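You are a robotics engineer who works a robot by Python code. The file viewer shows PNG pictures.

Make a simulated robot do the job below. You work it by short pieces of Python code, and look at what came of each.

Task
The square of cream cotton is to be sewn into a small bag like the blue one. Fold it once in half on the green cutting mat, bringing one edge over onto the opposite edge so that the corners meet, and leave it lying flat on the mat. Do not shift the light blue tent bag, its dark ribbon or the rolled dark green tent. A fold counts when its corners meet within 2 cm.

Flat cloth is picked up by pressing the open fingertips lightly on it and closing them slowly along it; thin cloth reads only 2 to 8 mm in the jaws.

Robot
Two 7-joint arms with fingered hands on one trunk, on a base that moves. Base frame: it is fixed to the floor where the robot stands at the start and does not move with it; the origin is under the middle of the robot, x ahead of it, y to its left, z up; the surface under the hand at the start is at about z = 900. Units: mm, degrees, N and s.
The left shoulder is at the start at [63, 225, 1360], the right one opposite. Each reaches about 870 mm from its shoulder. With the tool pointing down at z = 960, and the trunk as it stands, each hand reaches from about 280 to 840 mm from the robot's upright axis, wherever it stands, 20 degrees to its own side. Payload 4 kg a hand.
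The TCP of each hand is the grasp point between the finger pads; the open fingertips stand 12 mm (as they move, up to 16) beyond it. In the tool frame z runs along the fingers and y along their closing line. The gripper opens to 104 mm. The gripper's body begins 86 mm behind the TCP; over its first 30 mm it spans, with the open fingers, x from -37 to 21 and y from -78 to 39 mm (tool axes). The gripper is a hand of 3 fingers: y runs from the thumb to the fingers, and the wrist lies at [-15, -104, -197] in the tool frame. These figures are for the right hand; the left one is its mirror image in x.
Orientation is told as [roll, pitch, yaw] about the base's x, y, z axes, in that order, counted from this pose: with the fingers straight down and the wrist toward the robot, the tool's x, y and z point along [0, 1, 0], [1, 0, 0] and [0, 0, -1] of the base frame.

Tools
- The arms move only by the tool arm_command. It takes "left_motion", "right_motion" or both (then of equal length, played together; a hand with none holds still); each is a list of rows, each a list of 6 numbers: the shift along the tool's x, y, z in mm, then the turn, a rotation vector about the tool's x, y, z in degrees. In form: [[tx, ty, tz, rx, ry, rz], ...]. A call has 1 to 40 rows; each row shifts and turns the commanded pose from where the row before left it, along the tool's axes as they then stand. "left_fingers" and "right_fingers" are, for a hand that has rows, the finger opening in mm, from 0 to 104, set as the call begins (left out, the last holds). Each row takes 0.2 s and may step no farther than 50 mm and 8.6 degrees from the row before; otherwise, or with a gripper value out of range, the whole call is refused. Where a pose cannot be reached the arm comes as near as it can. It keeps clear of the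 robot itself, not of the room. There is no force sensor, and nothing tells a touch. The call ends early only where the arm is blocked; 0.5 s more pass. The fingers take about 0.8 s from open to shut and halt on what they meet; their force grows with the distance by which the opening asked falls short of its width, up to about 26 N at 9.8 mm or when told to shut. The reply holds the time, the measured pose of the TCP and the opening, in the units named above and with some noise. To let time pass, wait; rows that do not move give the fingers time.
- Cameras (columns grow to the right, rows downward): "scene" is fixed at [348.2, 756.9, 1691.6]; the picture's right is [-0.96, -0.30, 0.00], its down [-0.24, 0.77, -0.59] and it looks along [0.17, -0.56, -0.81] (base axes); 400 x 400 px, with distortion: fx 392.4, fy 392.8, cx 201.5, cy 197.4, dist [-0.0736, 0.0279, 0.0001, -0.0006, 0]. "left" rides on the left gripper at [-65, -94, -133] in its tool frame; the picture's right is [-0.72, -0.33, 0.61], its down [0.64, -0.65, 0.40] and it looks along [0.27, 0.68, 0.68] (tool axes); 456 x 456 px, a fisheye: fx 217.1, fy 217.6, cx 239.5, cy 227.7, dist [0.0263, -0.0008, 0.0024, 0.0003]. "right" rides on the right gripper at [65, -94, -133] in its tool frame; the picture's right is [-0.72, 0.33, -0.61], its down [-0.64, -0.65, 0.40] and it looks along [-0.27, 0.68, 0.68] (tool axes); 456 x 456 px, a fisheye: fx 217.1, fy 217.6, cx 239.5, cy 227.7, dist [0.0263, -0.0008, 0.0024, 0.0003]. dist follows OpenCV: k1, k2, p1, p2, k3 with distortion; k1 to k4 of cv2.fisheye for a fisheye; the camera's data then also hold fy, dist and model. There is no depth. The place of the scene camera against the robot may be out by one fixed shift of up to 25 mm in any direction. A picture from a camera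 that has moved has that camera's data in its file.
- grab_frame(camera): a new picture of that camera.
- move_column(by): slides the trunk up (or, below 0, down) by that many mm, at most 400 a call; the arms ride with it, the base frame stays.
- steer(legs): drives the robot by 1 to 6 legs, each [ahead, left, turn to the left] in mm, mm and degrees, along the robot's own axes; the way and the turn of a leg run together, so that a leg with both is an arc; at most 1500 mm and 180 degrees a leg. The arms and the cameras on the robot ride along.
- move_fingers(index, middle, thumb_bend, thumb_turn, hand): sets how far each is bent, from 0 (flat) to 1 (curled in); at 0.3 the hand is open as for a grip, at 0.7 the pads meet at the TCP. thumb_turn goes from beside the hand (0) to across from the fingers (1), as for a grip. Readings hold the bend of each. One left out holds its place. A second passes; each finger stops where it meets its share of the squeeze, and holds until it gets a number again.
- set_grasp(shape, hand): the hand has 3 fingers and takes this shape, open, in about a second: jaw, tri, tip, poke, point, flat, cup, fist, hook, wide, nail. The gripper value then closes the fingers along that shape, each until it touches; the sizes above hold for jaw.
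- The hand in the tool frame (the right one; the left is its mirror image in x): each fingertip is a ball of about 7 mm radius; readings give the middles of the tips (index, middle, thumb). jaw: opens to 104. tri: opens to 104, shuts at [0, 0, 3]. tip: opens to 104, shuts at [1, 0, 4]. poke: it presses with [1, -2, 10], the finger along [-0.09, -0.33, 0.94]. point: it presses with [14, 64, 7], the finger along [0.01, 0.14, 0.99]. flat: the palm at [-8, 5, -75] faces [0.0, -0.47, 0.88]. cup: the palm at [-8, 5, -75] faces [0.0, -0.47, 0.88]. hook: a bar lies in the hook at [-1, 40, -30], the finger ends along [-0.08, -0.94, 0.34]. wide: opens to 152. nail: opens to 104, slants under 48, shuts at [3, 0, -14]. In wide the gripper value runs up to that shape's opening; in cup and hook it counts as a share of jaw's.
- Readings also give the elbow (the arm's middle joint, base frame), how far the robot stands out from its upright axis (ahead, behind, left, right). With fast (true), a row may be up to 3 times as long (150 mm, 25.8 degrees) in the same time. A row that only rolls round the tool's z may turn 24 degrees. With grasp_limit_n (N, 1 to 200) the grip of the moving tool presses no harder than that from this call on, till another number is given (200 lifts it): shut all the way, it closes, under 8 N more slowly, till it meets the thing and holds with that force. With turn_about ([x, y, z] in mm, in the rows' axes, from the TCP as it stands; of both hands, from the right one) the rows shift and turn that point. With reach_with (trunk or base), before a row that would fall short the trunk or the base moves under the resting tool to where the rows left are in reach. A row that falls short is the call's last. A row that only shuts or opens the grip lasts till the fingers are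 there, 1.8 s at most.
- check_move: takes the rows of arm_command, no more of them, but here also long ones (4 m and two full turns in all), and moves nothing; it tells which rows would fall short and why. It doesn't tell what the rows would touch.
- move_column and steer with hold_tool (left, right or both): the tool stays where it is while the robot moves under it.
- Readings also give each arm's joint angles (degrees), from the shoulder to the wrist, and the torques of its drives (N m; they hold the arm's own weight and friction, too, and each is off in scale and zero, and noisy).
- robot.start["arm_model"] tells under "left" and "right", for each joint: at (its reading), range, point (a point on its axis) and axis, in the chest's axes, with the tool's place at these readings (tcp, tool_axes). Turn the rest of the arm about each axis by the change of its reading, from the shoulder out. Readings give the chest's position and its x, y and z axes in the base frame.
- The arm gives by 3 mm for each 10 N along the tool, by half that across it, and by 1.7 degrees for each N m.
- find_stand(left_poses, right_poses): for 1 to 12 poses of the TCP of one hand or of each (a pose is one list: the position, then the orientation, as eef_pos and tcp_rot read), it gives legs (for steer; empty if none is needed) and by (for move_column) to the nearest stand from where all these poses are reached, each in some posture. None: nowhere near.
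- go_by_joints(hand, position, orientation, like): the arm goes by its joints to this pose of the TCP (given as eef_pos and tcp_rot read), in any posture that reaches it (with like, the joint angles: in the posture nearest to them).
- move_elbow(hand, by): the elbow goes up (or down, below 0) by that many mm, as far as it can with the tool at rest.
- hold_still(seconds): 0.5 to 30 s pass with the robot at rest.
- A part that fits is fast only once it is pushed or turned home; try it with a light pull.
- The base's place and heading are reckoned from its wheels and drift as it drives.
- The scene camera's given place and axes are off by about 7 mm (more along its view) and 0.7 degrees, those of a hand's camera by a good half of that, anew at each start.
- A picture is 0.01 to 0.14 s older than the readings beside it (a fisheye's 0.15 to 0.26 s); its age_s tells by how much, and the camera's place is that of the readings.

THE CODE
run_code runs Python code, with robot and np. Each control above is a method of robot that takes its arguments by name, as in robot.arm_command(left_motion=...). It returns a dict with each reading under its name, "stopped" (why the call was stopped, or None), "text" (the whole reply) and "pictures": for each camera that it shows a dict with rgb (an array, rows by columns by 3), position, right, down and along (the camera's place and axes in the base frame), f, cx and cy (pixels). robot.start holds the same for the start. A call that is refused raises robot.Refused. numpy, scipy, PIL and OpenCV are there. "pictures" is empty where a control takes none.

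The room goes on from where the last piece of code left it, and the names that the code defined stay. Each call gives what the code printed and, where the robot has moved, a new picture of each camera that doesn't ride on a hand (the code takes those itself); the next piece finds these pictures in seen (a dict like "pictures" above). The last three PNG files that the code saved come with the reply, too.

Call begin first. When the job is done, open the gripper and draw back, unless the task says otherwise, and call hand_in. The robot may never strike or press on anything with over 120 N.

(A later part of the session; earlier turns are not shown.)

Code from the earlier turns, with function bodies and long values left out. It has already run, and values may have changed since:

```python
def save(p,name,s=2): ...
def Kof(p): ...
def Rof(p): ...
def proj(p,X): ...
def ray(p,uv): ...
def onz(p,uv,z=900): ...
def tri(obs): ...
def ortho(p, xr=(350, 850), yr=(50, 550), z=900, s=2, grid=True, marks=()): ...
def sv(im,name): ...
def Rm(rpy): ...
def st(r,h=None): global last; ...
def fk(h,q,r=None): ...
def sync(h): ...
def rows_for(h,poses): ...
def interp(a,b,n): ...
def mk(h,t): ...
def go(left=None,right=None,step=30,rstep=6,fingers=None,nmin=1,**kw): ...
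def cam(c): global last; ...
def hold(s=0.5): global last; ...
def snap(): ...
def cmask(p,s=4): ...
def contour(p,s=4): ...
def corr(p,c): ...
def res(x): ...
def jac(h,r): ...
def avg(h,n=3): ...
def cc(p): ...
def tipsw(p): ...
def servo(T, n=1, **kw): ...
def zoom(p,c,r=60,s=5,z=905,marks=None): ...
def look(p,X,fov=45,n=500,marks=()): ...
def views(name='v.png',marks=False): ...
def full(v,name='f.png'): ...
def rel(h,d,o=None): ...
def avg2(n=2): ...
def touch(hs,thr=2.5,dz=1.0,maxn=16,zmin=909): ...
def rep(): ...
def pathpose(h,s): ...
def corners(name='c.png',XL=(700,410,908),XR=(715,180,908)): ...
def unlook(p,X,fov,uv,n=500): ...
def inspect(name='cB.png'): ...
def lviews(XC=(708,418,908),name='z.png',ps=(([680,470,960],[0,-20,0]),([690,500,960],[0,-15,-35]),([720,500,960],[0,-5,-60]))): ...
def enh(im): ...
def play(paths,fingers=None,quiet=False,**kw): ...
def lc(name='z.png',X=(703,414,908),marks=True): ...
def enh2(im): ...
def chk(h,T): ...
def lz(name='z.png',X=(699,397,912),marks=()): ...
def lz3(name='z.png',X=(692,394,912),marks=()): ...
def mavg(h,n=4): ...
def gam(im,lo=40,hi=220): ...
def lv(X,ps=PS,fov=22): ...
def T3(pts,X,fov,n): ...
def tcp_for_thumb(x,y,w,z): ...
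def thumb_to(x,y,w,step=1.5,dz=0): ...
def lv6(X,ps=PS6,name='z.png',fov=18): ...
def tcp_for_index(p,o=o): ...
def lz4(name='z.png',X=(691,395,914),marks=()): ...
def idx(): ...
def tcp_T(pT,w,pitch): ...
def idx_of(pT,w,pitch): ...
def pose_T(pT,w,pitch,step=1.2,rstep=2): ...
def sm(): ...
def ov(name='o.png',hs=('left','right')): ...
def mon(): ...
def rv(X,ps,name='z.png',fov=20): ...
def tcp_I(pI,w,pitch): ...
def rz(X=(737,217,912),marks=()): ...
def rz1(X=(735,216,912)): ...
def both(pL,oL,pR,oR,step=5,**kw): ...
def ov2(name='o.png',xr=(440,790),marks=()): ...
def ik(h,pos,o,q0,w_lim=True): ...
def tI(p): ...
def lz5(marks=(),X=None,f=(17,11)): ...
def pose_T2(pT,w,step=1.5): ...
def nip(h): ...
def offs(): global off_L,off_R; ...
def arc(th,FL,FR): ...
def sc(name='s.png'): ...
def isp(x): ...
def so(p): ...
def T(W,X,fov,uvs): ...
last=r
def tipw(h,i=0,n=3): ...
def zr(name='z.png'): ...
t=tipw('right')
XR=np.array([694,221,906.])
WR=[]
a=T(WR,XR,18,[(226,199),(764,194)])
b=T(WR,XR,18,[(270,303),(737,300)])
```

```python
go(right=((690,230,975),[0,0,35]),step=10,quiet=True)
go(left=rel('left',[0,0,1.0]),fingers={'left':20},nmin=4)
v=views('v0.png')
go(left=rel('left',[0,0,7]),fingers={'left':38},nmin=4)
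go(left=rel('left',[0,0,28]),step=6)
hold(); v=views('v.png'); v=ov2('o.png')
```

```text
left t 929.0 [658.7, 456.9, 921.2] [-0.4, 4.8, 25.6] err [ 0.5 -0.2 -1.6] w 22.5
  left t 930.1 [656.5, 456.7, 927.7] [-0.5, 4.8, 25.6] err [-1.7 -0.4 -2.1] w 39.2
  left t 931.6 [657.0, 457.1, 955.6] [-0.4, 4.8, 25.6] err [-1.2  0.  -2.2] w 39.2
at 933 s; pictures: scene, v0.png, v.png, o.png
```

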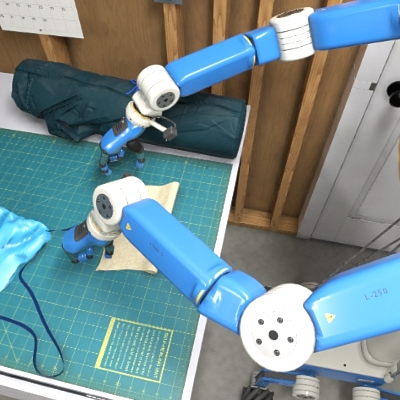

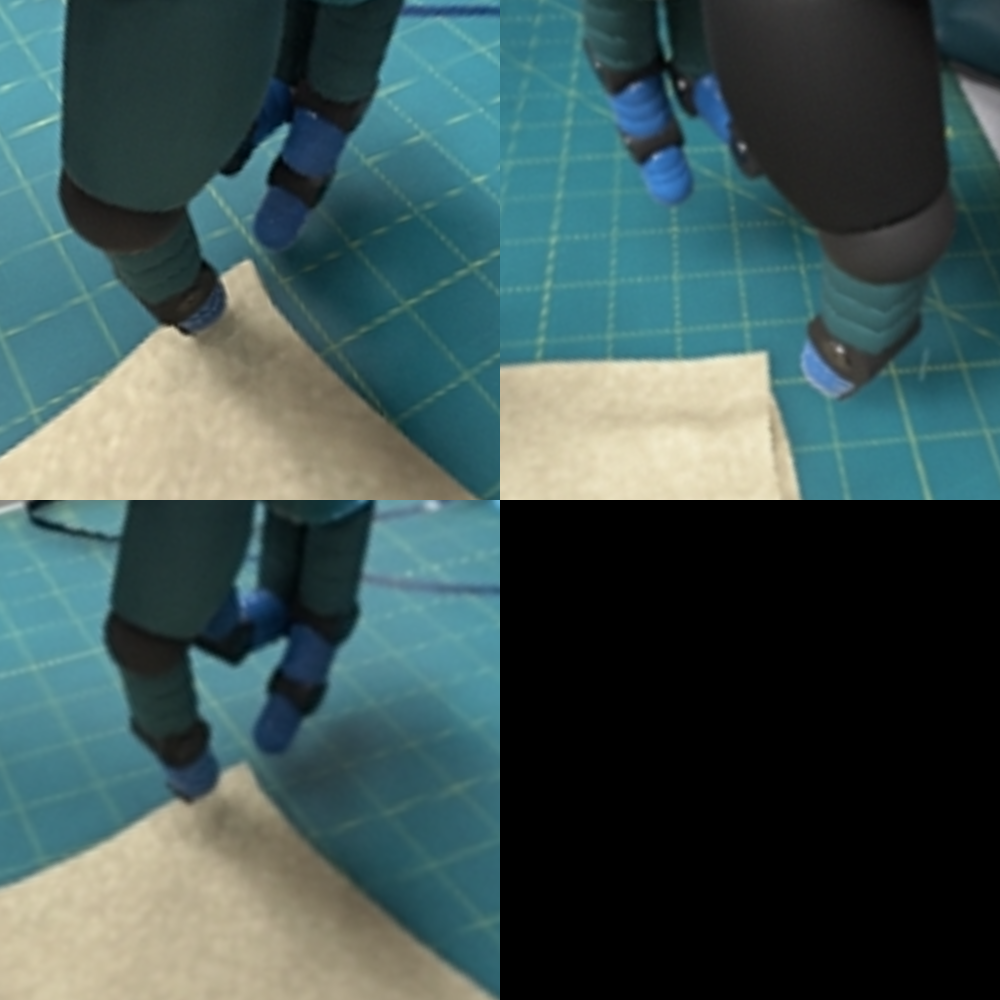

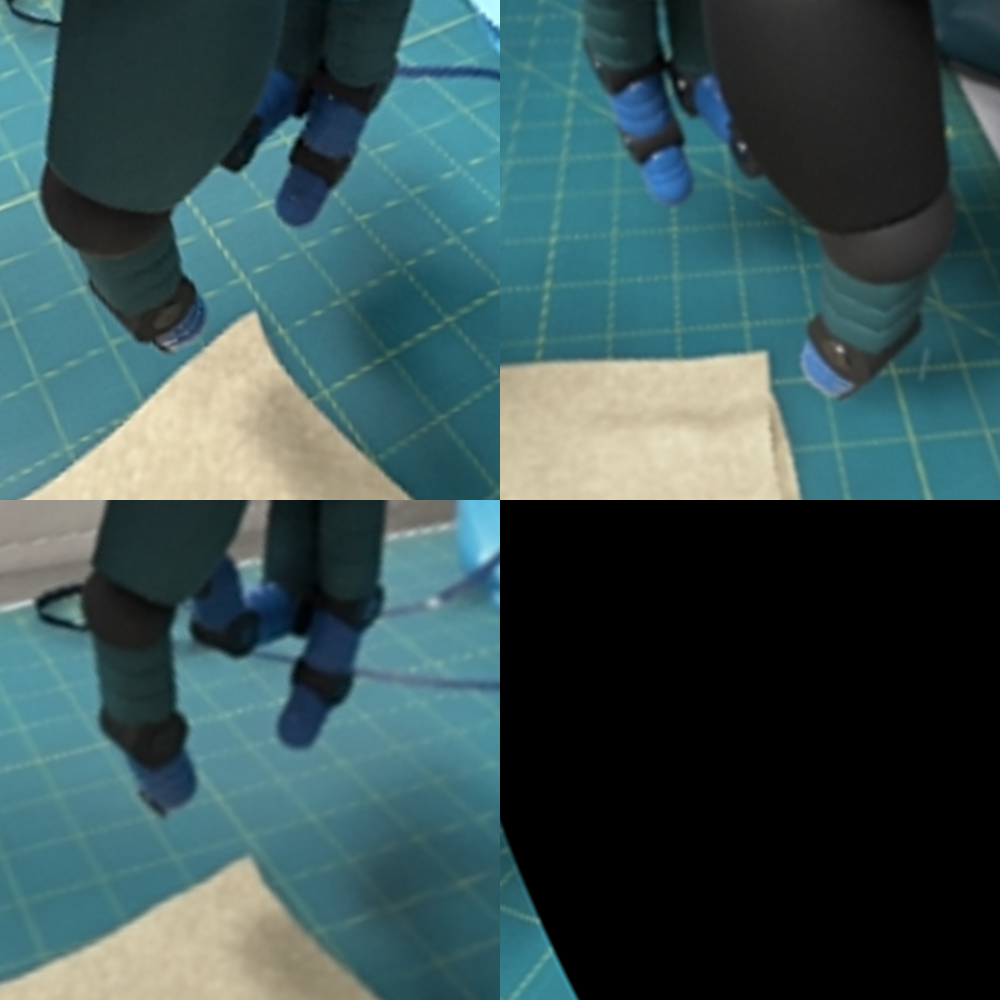

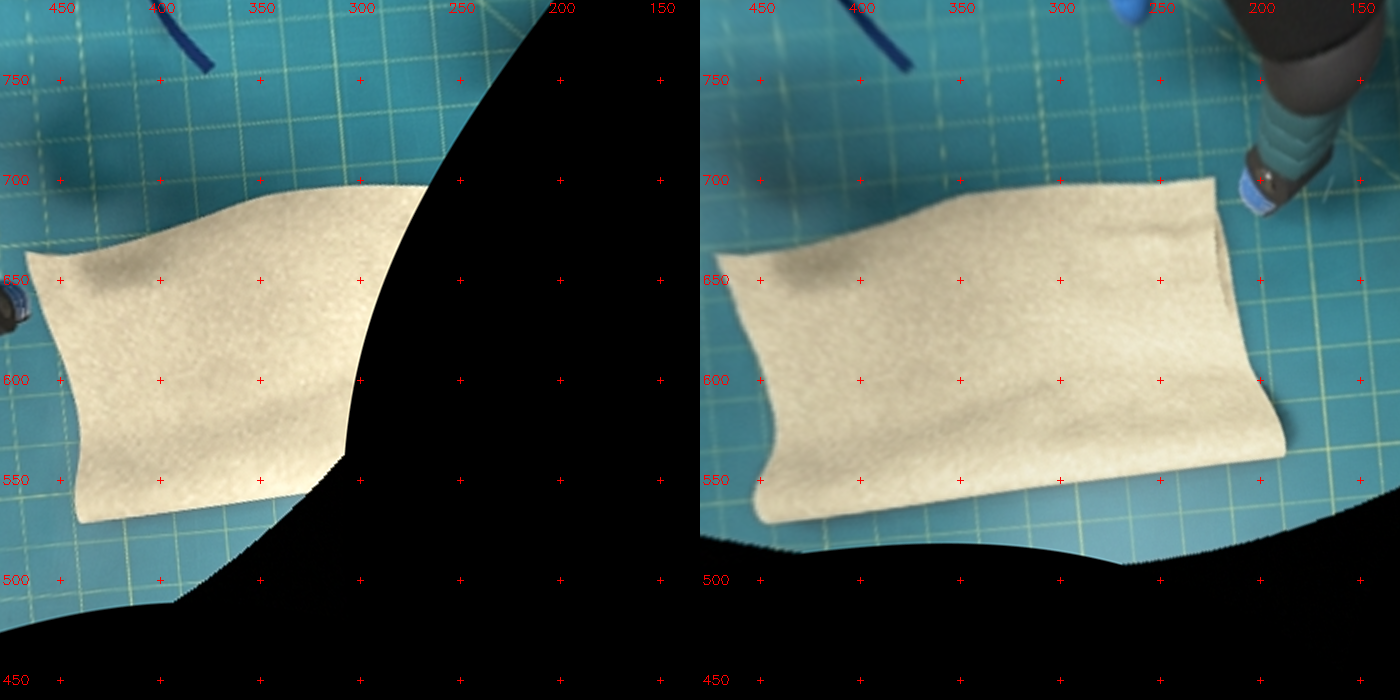

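```python
XL=np.array([661,464,907.])
WL=[mavg('left')]
go(left=rel('left',[0,0,15]),step=10,quiet=True)
for pos,o in [((700,450,965),[0,-8,-30]),((690,480,955),[0,-12,-70])]:
    go(left=(pos,o),step=20,fingers={'left':60},quiet=True); hold(0.7); WL.append(mavg('left')); print(last['left_joint angles'])
print([p['position'].round().tolist() for p in WL])
sv(np.hstack([gam(look(p,XL,16,500),50,240) for p in WL]),'z.png')
sv(np.hstack([gam(look(WL[2],[550,437,910],24,600),50,240),gam(look(WL[2],[600,380,910],60,600),50,240)]),'z1.png')
```

```text
[47.6, 30.1, -38.5, 54.8, 67.2, -41.3, -22.6]
t: 938.4
left_eef_pos: [694.5, 469.8, 956.8]
left_tcp_rot: [0.1, -11.2, -56.7]
left_gripper_width: 57.7
left_shape: tip
left_bend: [0.47, 0.93, 0.5, 1.0]
left_fingertips: [[0.0, 37.1, 3.6], [9.5, -2.5, -48.2], [-0.2, -38.4, 2.8]]
left_joint angles: [63.3, 20.3, -34.2, 8.8, 104.0, -59.7, -89.5]
left_
Traceback (most recent call last):
  File "code131", line 5, in <module>
    go(left=(pos,o),step=20,fingers={'left':60},quiet=True); hold(0.7); WL.append(mavg('left')); print(last['left_joint angles'])
    ~~^^^^^^^^^^^^^^^^^^^^^^^^^^^^^^^^^^^^^^^^^^^^^^^^^^^^^
  File "code5", line 32, in go
    return play({h:interp(CMD[h],t,n) for h,t in T.items()},fingers,**kw)
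  File "code30", line 8, in play
    print(r['text'][:300]); sync(h); raise RuntimeError(f'{h} off by {e:.1f} mm {ea:.1f} deg')
                                     ^^^^^^^^^^^^^^^^^^^^^^^^^^^^^^^^^^^^^^^^^^^^^^^^^^^^^^^^^
RuntimeError: left off by 11.3 mm 13.3 deg
at 938 s; pictures: scene
```

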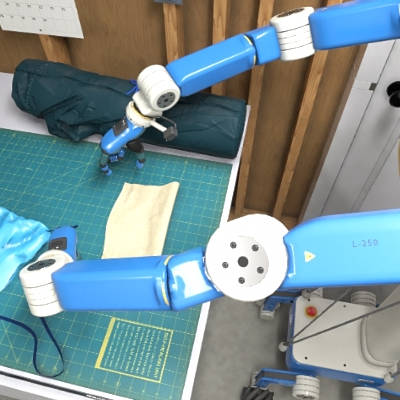

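```python
hold(0.7); WL.append(mavg('left'))
print([p['position'].round().tolist() for p in WL])
sv(np.hstack([gam(look(p,XL,16,500),50,240) for p in WL]),'z.png')
sv(np.hstack([gam(look(WL[2],[550,437,910],24,600),50,240),gam(look(WL[2],[600,380,910],60,600),50,240)]),'z1.png'); sc()
```

```text
[[610.0, 364.0, 1096.0], [570.0, 450.0, 1080.0], [574.0, 533.0, 1068.0]]
at 939 s; pictures: scene, z.png, z1.png, s.png
```

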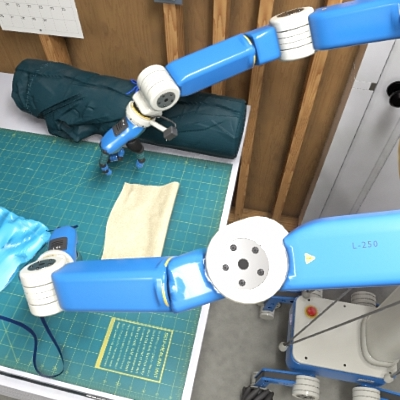

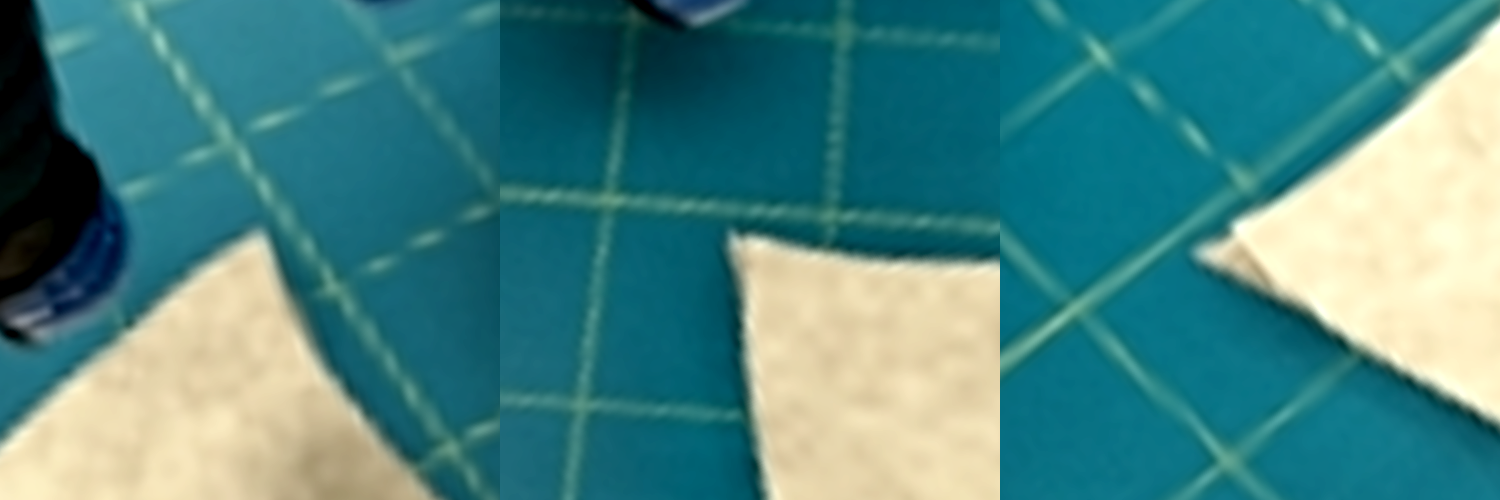

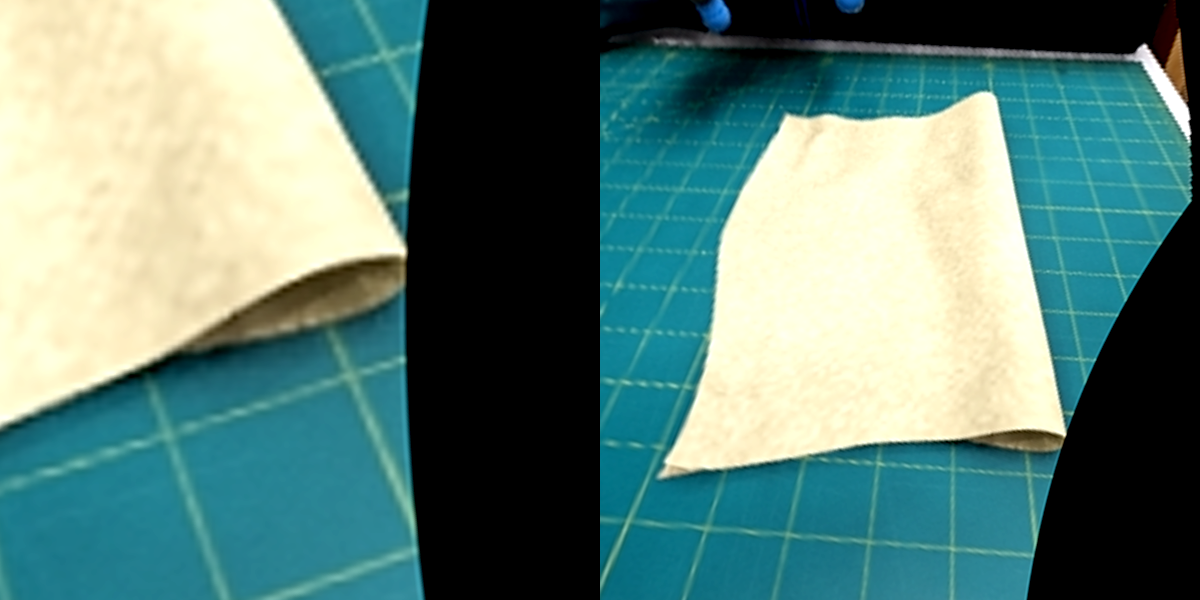

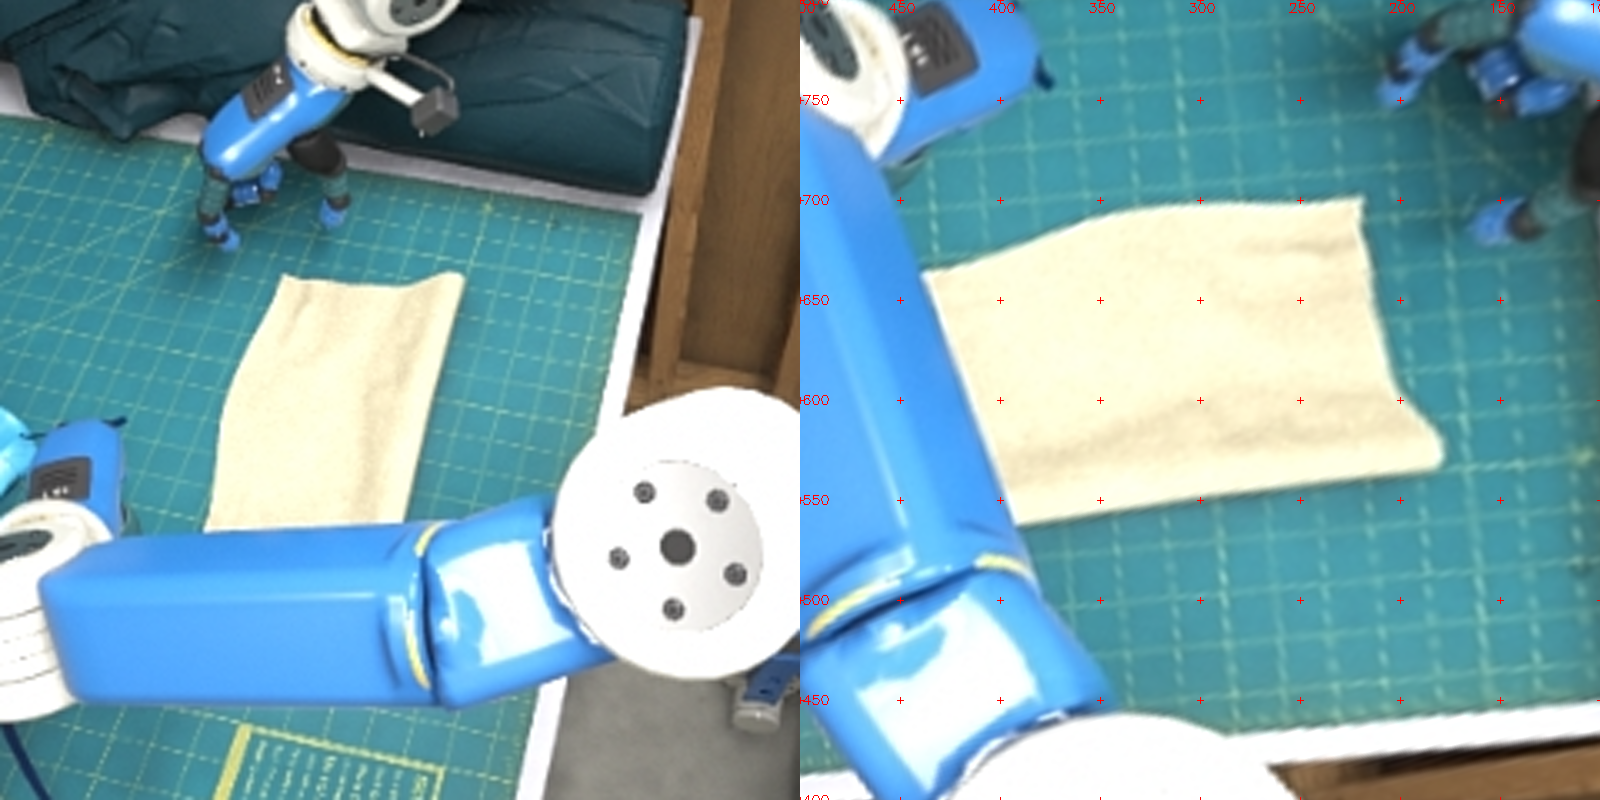

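```python
go(left=((660,480,1010),[0,-5,-35]),step=15)
go(left=((470,590,1060),[0,0,0]),step=25)
print(last['left_joint angles'])
go(right=((602,244,960),[0,0,88]),step=15,rstep=5,fingers={'right':50}); hold(0.7)
print(last['right_joint angles'],last['right_elbow'])
t=tipw('right'); print(t.round(1))
def zc(name='z.png'):
    p=mavg('right'); s=cam('scene'); s2=dict(s); s2['position']=np.array(s['position'])-np.array([21,-2,0])
    sv(np.hstack([ortho(cc(p),(520,720),(160,360),904.5,3.5),ortho(s2,(500,733),(160,480),900,3)[:700]]) if False else np.hstack([ortho(cc(p),(520,720),(160,360),904.5,3),ortho(s2,(520,720),(160,480),900,3)]),name); return p
p=zc()
```

```text
left t 940.7 [657.2, 480.4, 1010.1] [0.2, -4.8, -34.6] err [-2.8  0.4  0.1] w 57.7
  left t 943.4 [467.8, 587.6, 1061.5] [0.1, 0.0, 0.1] err [-2.2 -2.4  1.5] w 57.7
[17.5, 73.8, -27.1, 119.9, 48.2, -60.0, 42.4]
  right t 946.6 [600.3, 244.0, 960.6] [-0.2, 0.3, 87.8] err [-1.7  0.   0.6] w 50.7
[52.2, 29.3, -52.3, 63.4, 88.2, -59.6, -55.4] [355.7, -56.5, 1209.4]
[[ 601.8  276.8  956.1]
 [ 610.1  240.4 1008.1]
 [ 599.3  211.2  958.5]]
at 949 s; pictures: scene, z.png
```

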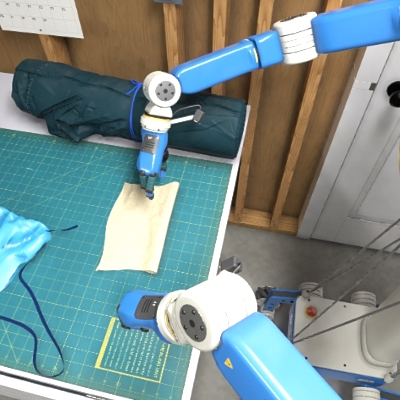

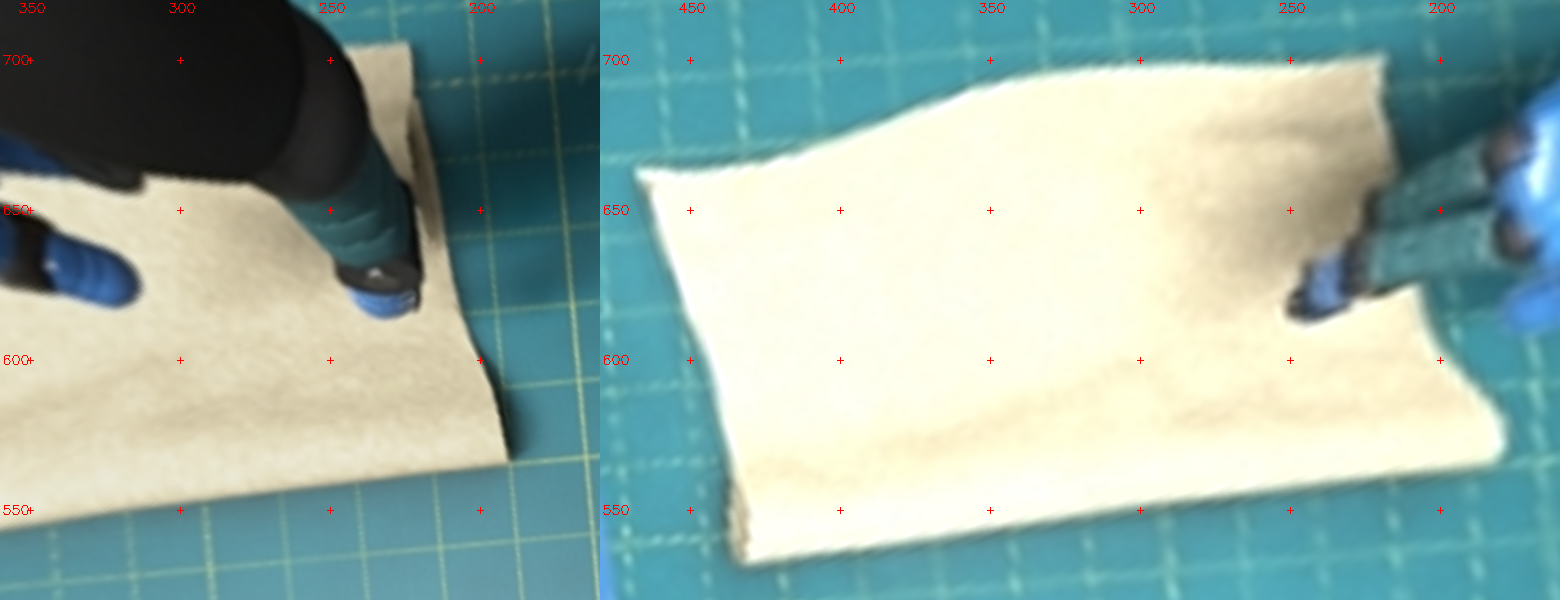

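```python
go(right=((608,250,932),[0,-2,96]),step=8); t=tipw('right'); print(t.round(1))
go(right=rel('right',np.array([606,250,916])-(t[0]+t[2])/2),step=3); t=tipw('right'); print(t.round(1))
ims=[]
def zz():
    p=mavg('right'); ims.append(ortho(cc(p),(530,720),(175,300),904.5,4)); return p
p=zz()
dn=np.array([-np.cos(np.radians(7)),-np.sin(np.radians(7)),0])
for k in range(3):
    go(right=rel('right',dn*9),step=1.5,quiet=True); t=tipw('right',n=2); print(t[[0,2]].round(1)); p=zz()
sv(np.hstack(ims),'z.png')
```

```text
right t 950.1 [606.4, 249.0, 933.2] [0.1, -1.7, 95.7] err [-1.6 -1.   1.2] w 50.7
[[603.  282.2 929.3]
 [616.4 245.4 979.9]
 [609.3 216.8 929.3]]
  right t 953.0 [607.3, 250.5, 919.5] [0.0, -1.7, 95.5] err [-0.6 -0.   0.8] w 50.7
[[604.2 283.5 916.3]
 [617.6 246.7 966.9]
 [610.5 218.1 916.3]]
[[595.  282.5 915.7]
 [601.3 217.  915.8]]
[[585.1 282.8 915. ]
 [591.4 217.4 915. ]]
[[576.5 280.9 915.7]
 [582.8 215.5 915.7]]
at 962 s; pictures: scene, z.png
```

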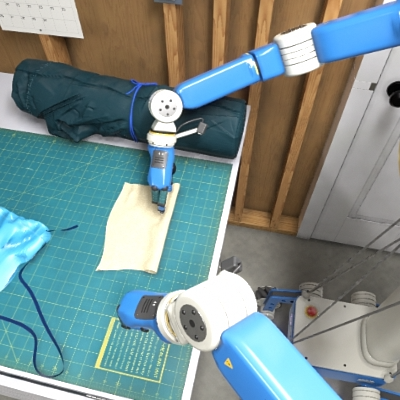

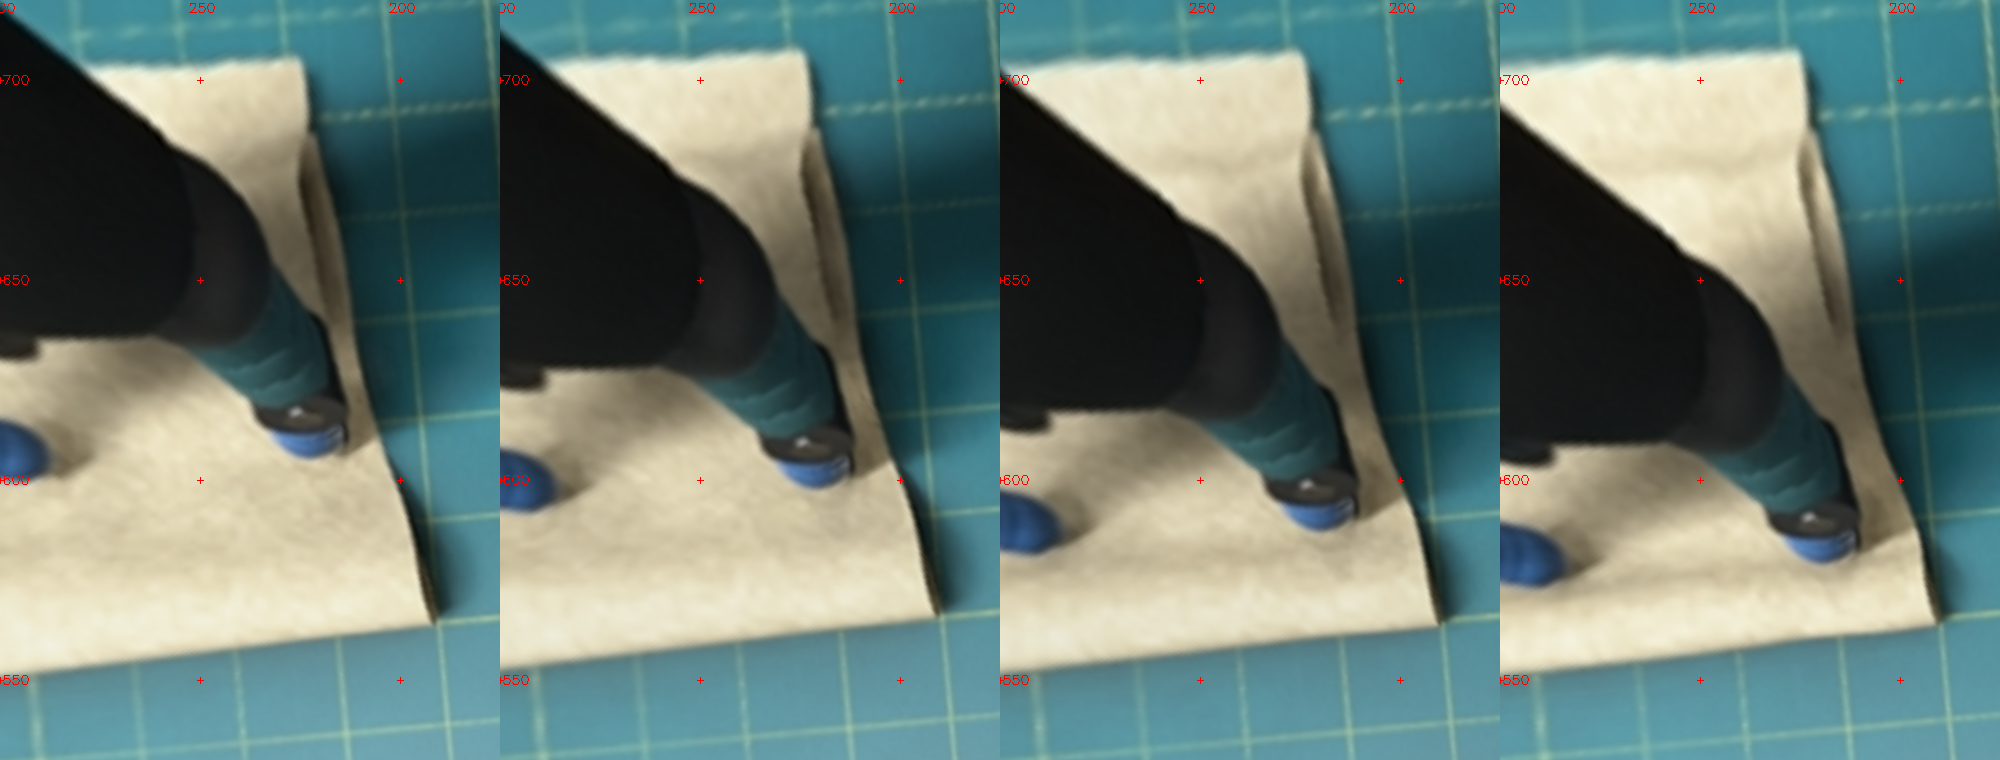

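```python
ims=ims[-1:]
for k in range(3):
    go(right=rel('right',dn*4+np.array([0,0,-0.7])),step=1,quiet=True); t=tipw('right',n=2); print(t[[0,2]].round(1)); p=zz()
sv(np.hstack(ims),'z.png')
```

```text
[[571.6 279.8 915. ]
 [577.9 214.3 915.1]]
[[569.6 279.4 914.8]
 [575.9 214.  914.9]]
[[563.8 279.8 913.4]
 [570.1 214.3 913.5]]
at 969 s; pictures: scene, z.png
```

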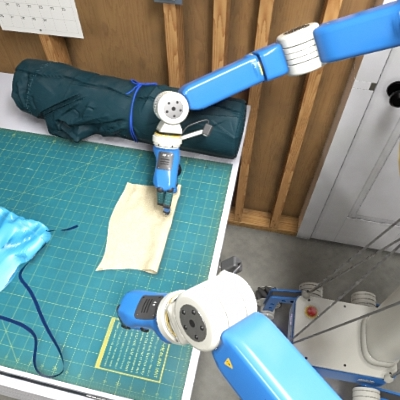

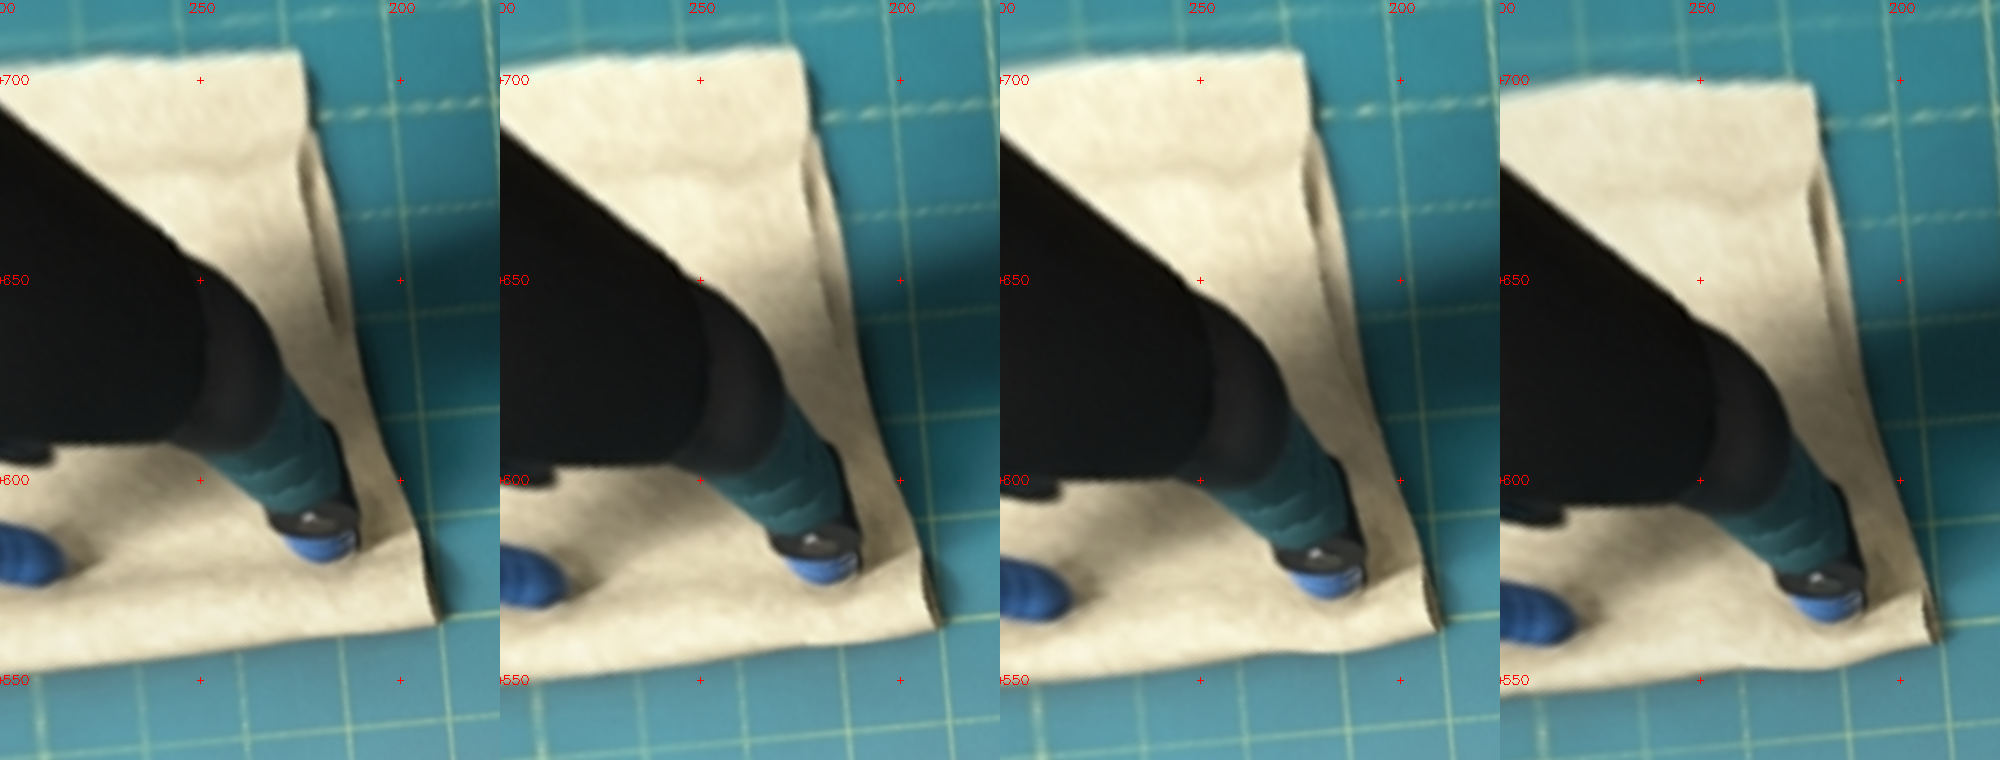

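```python
go(right=rel('right',[0,0,12]),step=2,quiet=True)
go(right=rel('right',[0,0,35]),step=8,quiet=True)
XR=np.array([689,220,906.])
WR=[]
for pos,o in [((690,270,958),[0,-8,70]),((715,250,960),[0,-5,35]),((695,195,958),[0,0,0]),((705,200,950),[0,-14,-15])]:
    go(right=(pos,o),step=15,fingers={'right':70},quiet=True); hold(0.7); WR.append(mavg('right')); print(last['right_joint angles'])
print([p['position'].round().tolist() for p in WR])
sv(np.hstack([gam(look(p,XR,16,500),60,250) for p in WR]),'z.png'); sc()
```

```text
[57.4, 18.0, -44.4, 37.9, 90.7, -49.4, -59.2]
[57.6, 25.4, -59.2, 55.1, 55.2, -37.5, 12.1]
[52.9, 27.1, -55.1, 67.3, 27.5, -62.0, 58.1]
[50.7, 21.8, -58.6, 66.7, 3.6, -68.3, 83.4]
[[588.0, 188.0, 1076.0], [589.0, 242.0, 1084.0], [598.0, 262.0, 1093.0], [601.0, 296.0, 1058.0]]
at 983 s; pictures: scene, z.png, s.png
```

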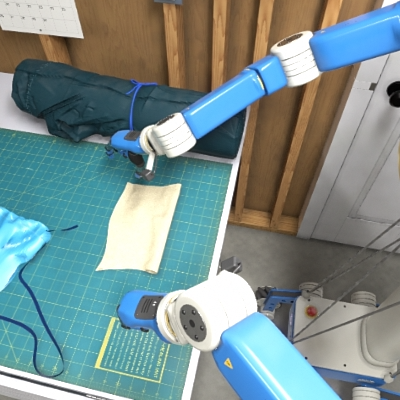

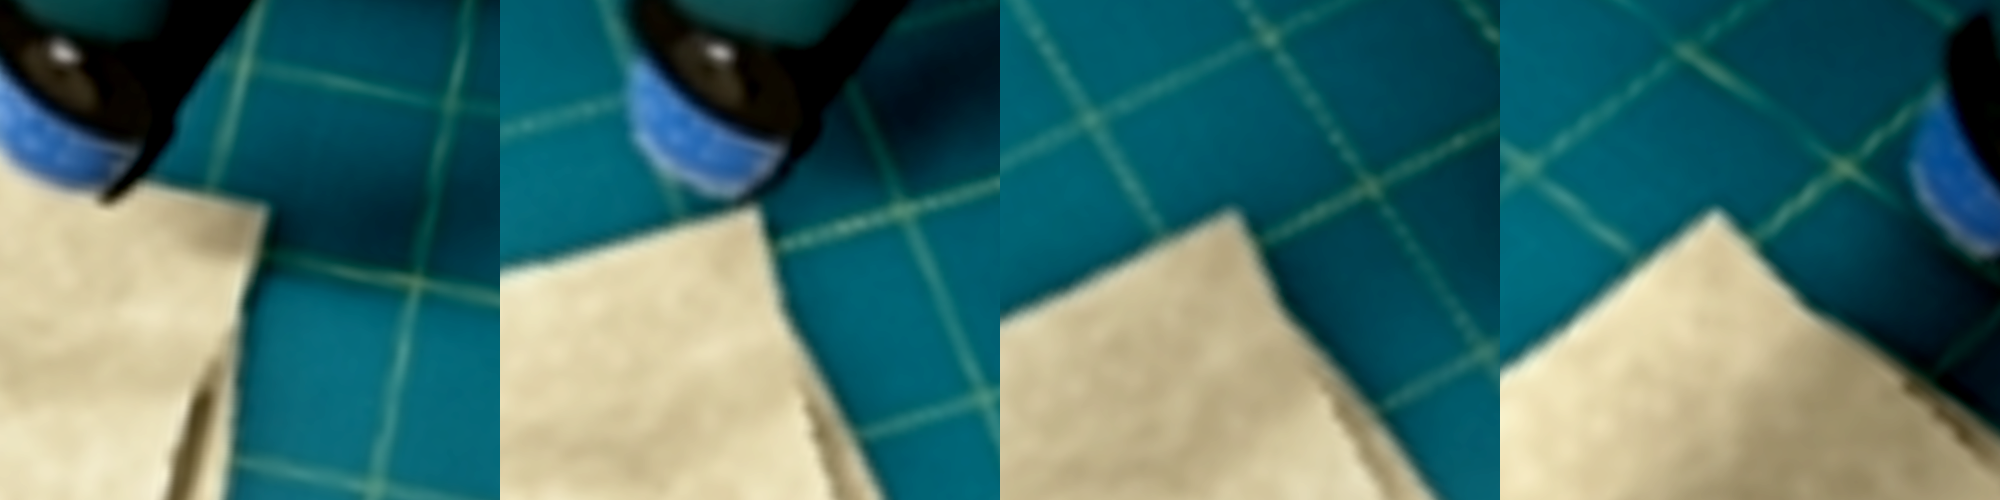

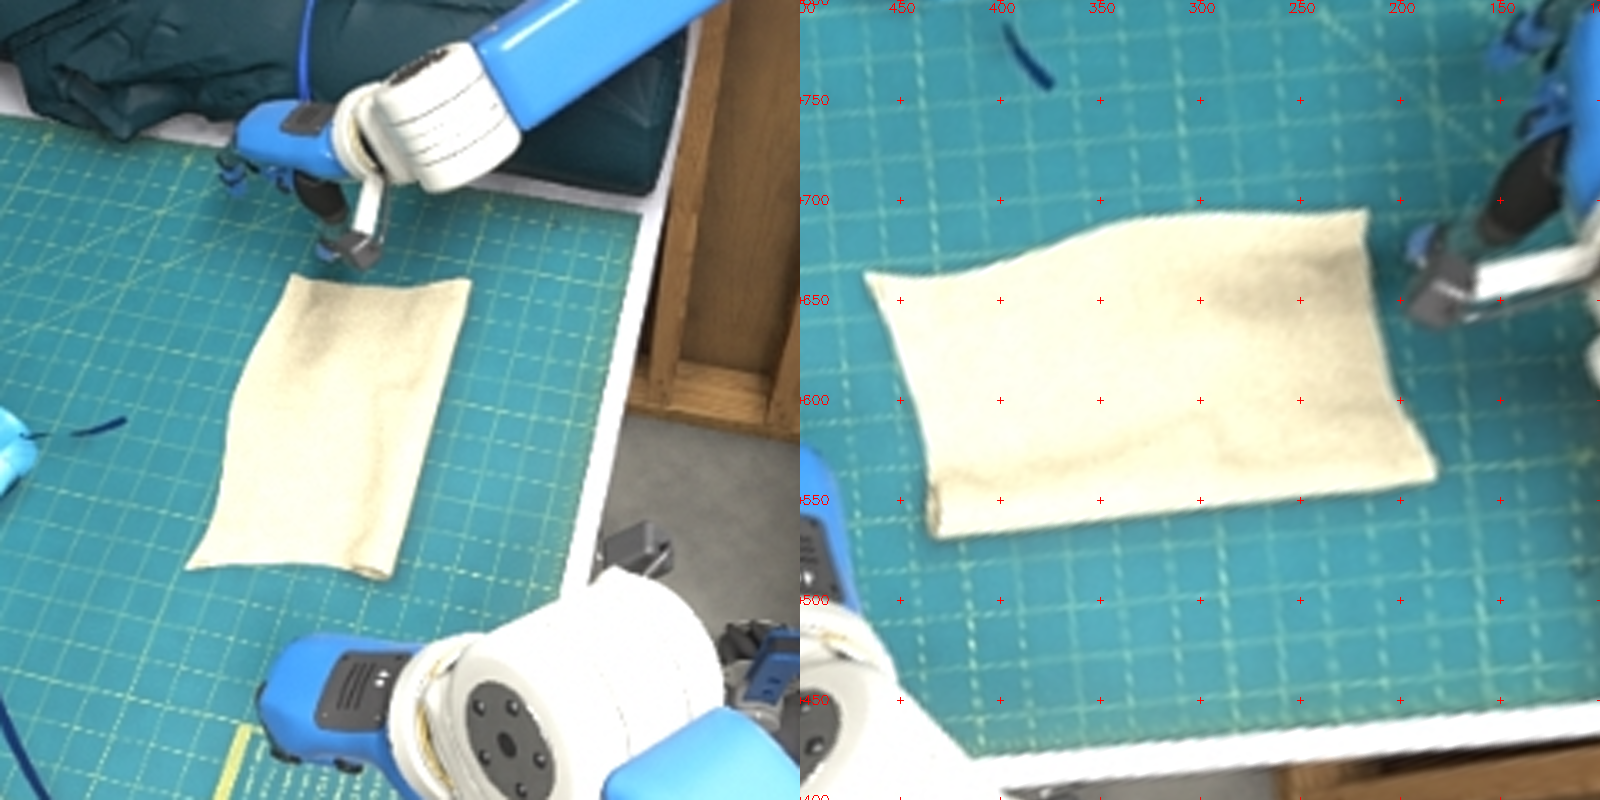

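```python
a=T(WR,XR,16,[(271,207),(757,204),(1236,204),(1717,204)])
b=T(WR,XR,16,[(243,315),(786,315),(1282,305),(1812,312)])
print(a-b,np.linalg.norm(a-b))
go(right=((700,220,965),[0,-5,20]),step=15,quiet=True)
W3=[]
for pos,o in [((712,275,958),[0,-15,60]),((718,280,950),[0,-24,72])]:
    try: go(right=(pos,o),step=15,rstep=4,quiet=True)
    except RuntimeError as e: print(e)
    hold(0.7); W3.append(mavg('right')); print(last['right_joint angles'])
print([p['position'].round().tolist() for p in W3])
sv(np.hstack([gam(look(p,XR,14,600),40,250) for p in W3]),'z.png')
```

```text
[694.9 218.9 906.9] [0.5 1.1 0.3 0.7]
[681.6 218.4 902.8] [0.9 0.9 0.8 1.2]
[13.32788312  0.48306445  4.05472575] 13.93939096761833
[57.1, 20.9, -53.0, 40.8, 100.6, -35.1, -54.0]
t: 990.1
left_eef_pos: [467.9, 587.2, 1061.6]
left_tcp_rot: [0.1, 0.1, 0.1]
left_gripper_width: 57.7
left_shape: tip
left_bend: [0.47, 0.93, 0.5, 1.0]
left_fingertips: [[0.0, 37.1, 3.6], [9.5, -2.5, -48.2], [-0.2, -38.4, 2.8]]
left_joint angles: [17.8, 73.9, -27.0, 120.0, 48.6, -60.3, 42.3]
left_joi
right off by 4.9 mm 5.7 deg
[62.2, 10.2, -36.3, 13.3, 111.6, -47.8, -88.6]
[[591.0, 200.0, 1064.0], [605.0, 180.0, 1046.0]]
at 991 s; pictures: scene, z.png
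```

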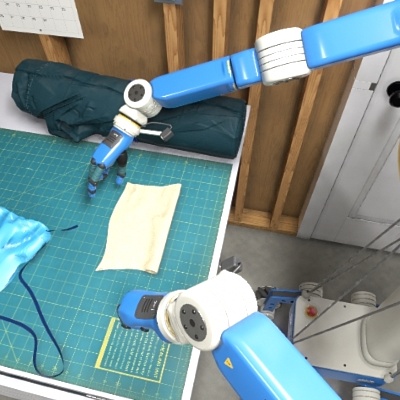

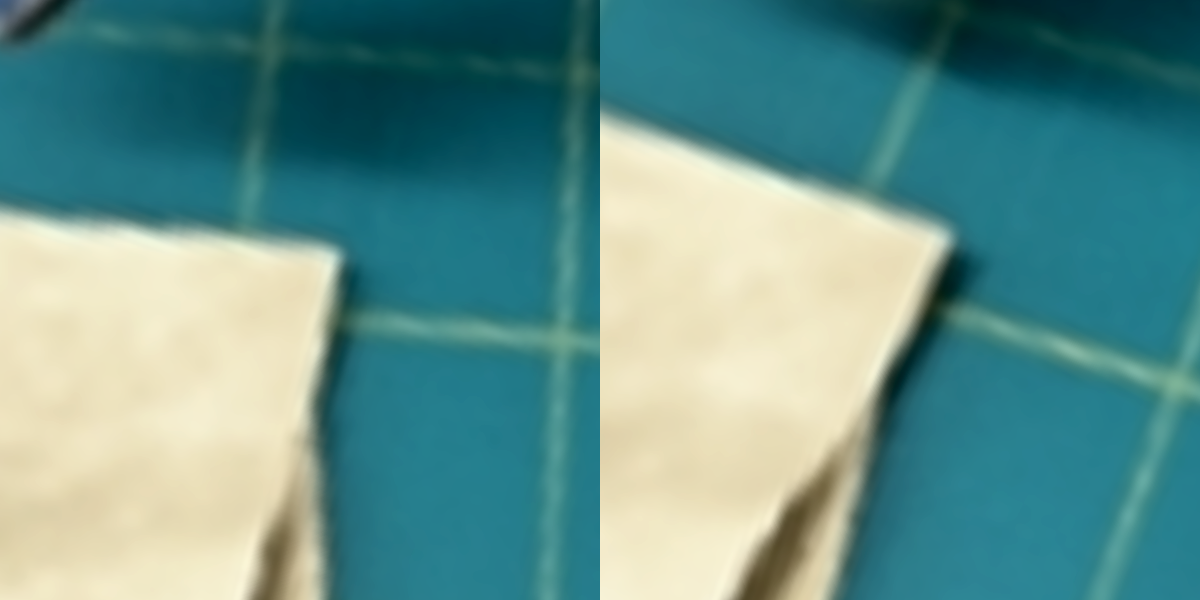

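```python
a=T(W3,XR,14,[(346*500/600,250*500/600),((957-600)*500/600,232*500/600)])
b=T(W3,XR,14,[(312*500/600,420*500/600),((885-600)*500/600,385*500/600)])
print(a-b,np.linalg.norm(a-b))
go(right=((660,280,975),[0,-8,65]),step=12,rstep=4,quiet=True)
xc=lambda y: 529+(437-y)*0.107
def stroke(yc):
    c=np.array([xc(yc),yc,0.])
    go(right=(c-dn*50+[2,0,945],[0,-2,96]),step=12,rstep=4,fingers={'right':50},quiet=True); hold(0.6)
    t=tipw('right',n=2); go(right=rel('right',c-dn*50+[0,0,922]-(t[0]+t[2])/2),step=5,quiet=True)
    t=tipw('right'); go(right=rel('right',c-dn*50+[0,0,915.8]-(t[0]+t[2])/2),step=2,quiet=True)
    go(right=rel('right',dn*24),step=1.5,quiet=True)
    t=tipw('right'); m=(t[0]+t[2])/2; print(m.round(1))
    go(right=rel('right',c-dn*11+[0,0,915]-m),step=1,quiet=True)
    go(right=rel('right',[0,0,-2]),step=0.7,quiet=True)
    t=tipw('right',n=2); print(t[[0,2]].round(1))
    go(right=rel('right',[0,0,10]),step=2,quiet=True); go(right=rel('right',[0,0,22]),step=8,quiet=True)
stroke(350); sc('s0.png'); print(last['right_joint angles'])
```

```text
[690.2 216.7 913.7] [0.7 0.7]
[678.9 216.9 909.5] [1.5 1.5]
[11.33524956 -0.21144505  4.22000222] 12.097148850961977
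[562.8 353.2 916.7]
[[545.7 383.6 914.2]
 [551.4 319.5 912.5]]
[58.7, 20.4, -65.1, 60.2, 95.9, -52.3, -56.0]
at 1014 s; pictures: scene, s0.png
```

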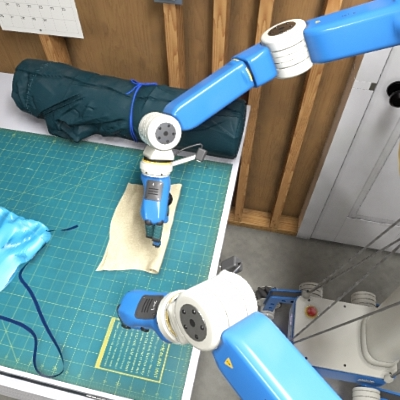

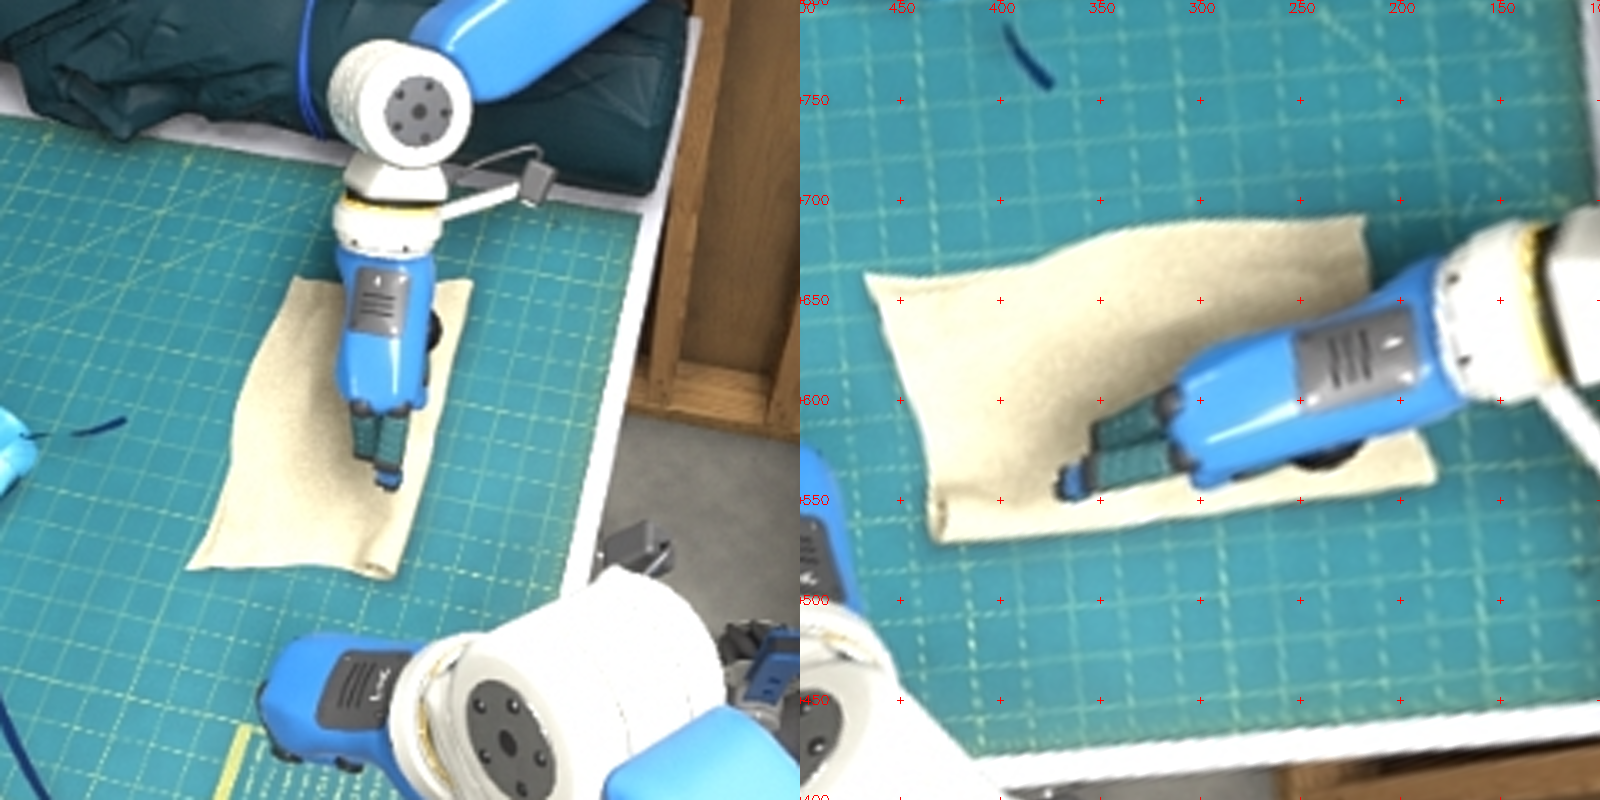

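```python
go(right=((620,300,975),[0,-2,80]),step=15,rstep=4,quiet=True)
XR=np.array([686,219,906.])
WR=[]
for pos,o in [((700,268,958),[0,-15,66]),((700,215,960),[0,-5,20]),((700,198,952),[0,-10,-12])]:
    go(right=(pos,o),step=15,rstep=4,fingers={'right':70},quiet=True); hold(0.7); WR.append(mavg('right'))
sv(np.hstack([gam(look(p,XR,16,500),50,250) for p in WR]),'z.png')
XL=np.array([660,464,907.]); WL=[]
go(left=((600,520,1010),[0,0,0]),step=25,quiet=True)
for pos,o in [((672,470,960),[0,0,15]),((690,445,962),[0,-8,-25]),((670,455,955),[0,-12,-58])]:
    go(left=(pos,o),step=15,rstep=4,fingers={'left':70},quiet=True); hold(0.7); WL.append(mavg('left'))
print([p['position'].round().tolist() for p in WL])
sv(np.hstack([gam(look(p,XL,16,500),50,250) for p in WL]),'z0.png')
sv(np.hstack([gam(look(WL[2],[545,437,910],24,600),50,250),gam(look(WL[2],[590,380,910],60,600),50,250)]),'z1.png')
```

```text
[[594.0, 382.0, 1094.0], [559.0, 433.0, 1082.0], [549.0, 523.0, 1066.0]]
at 1036 s; pictures: scene, z.png, z0.png, z1.png
```

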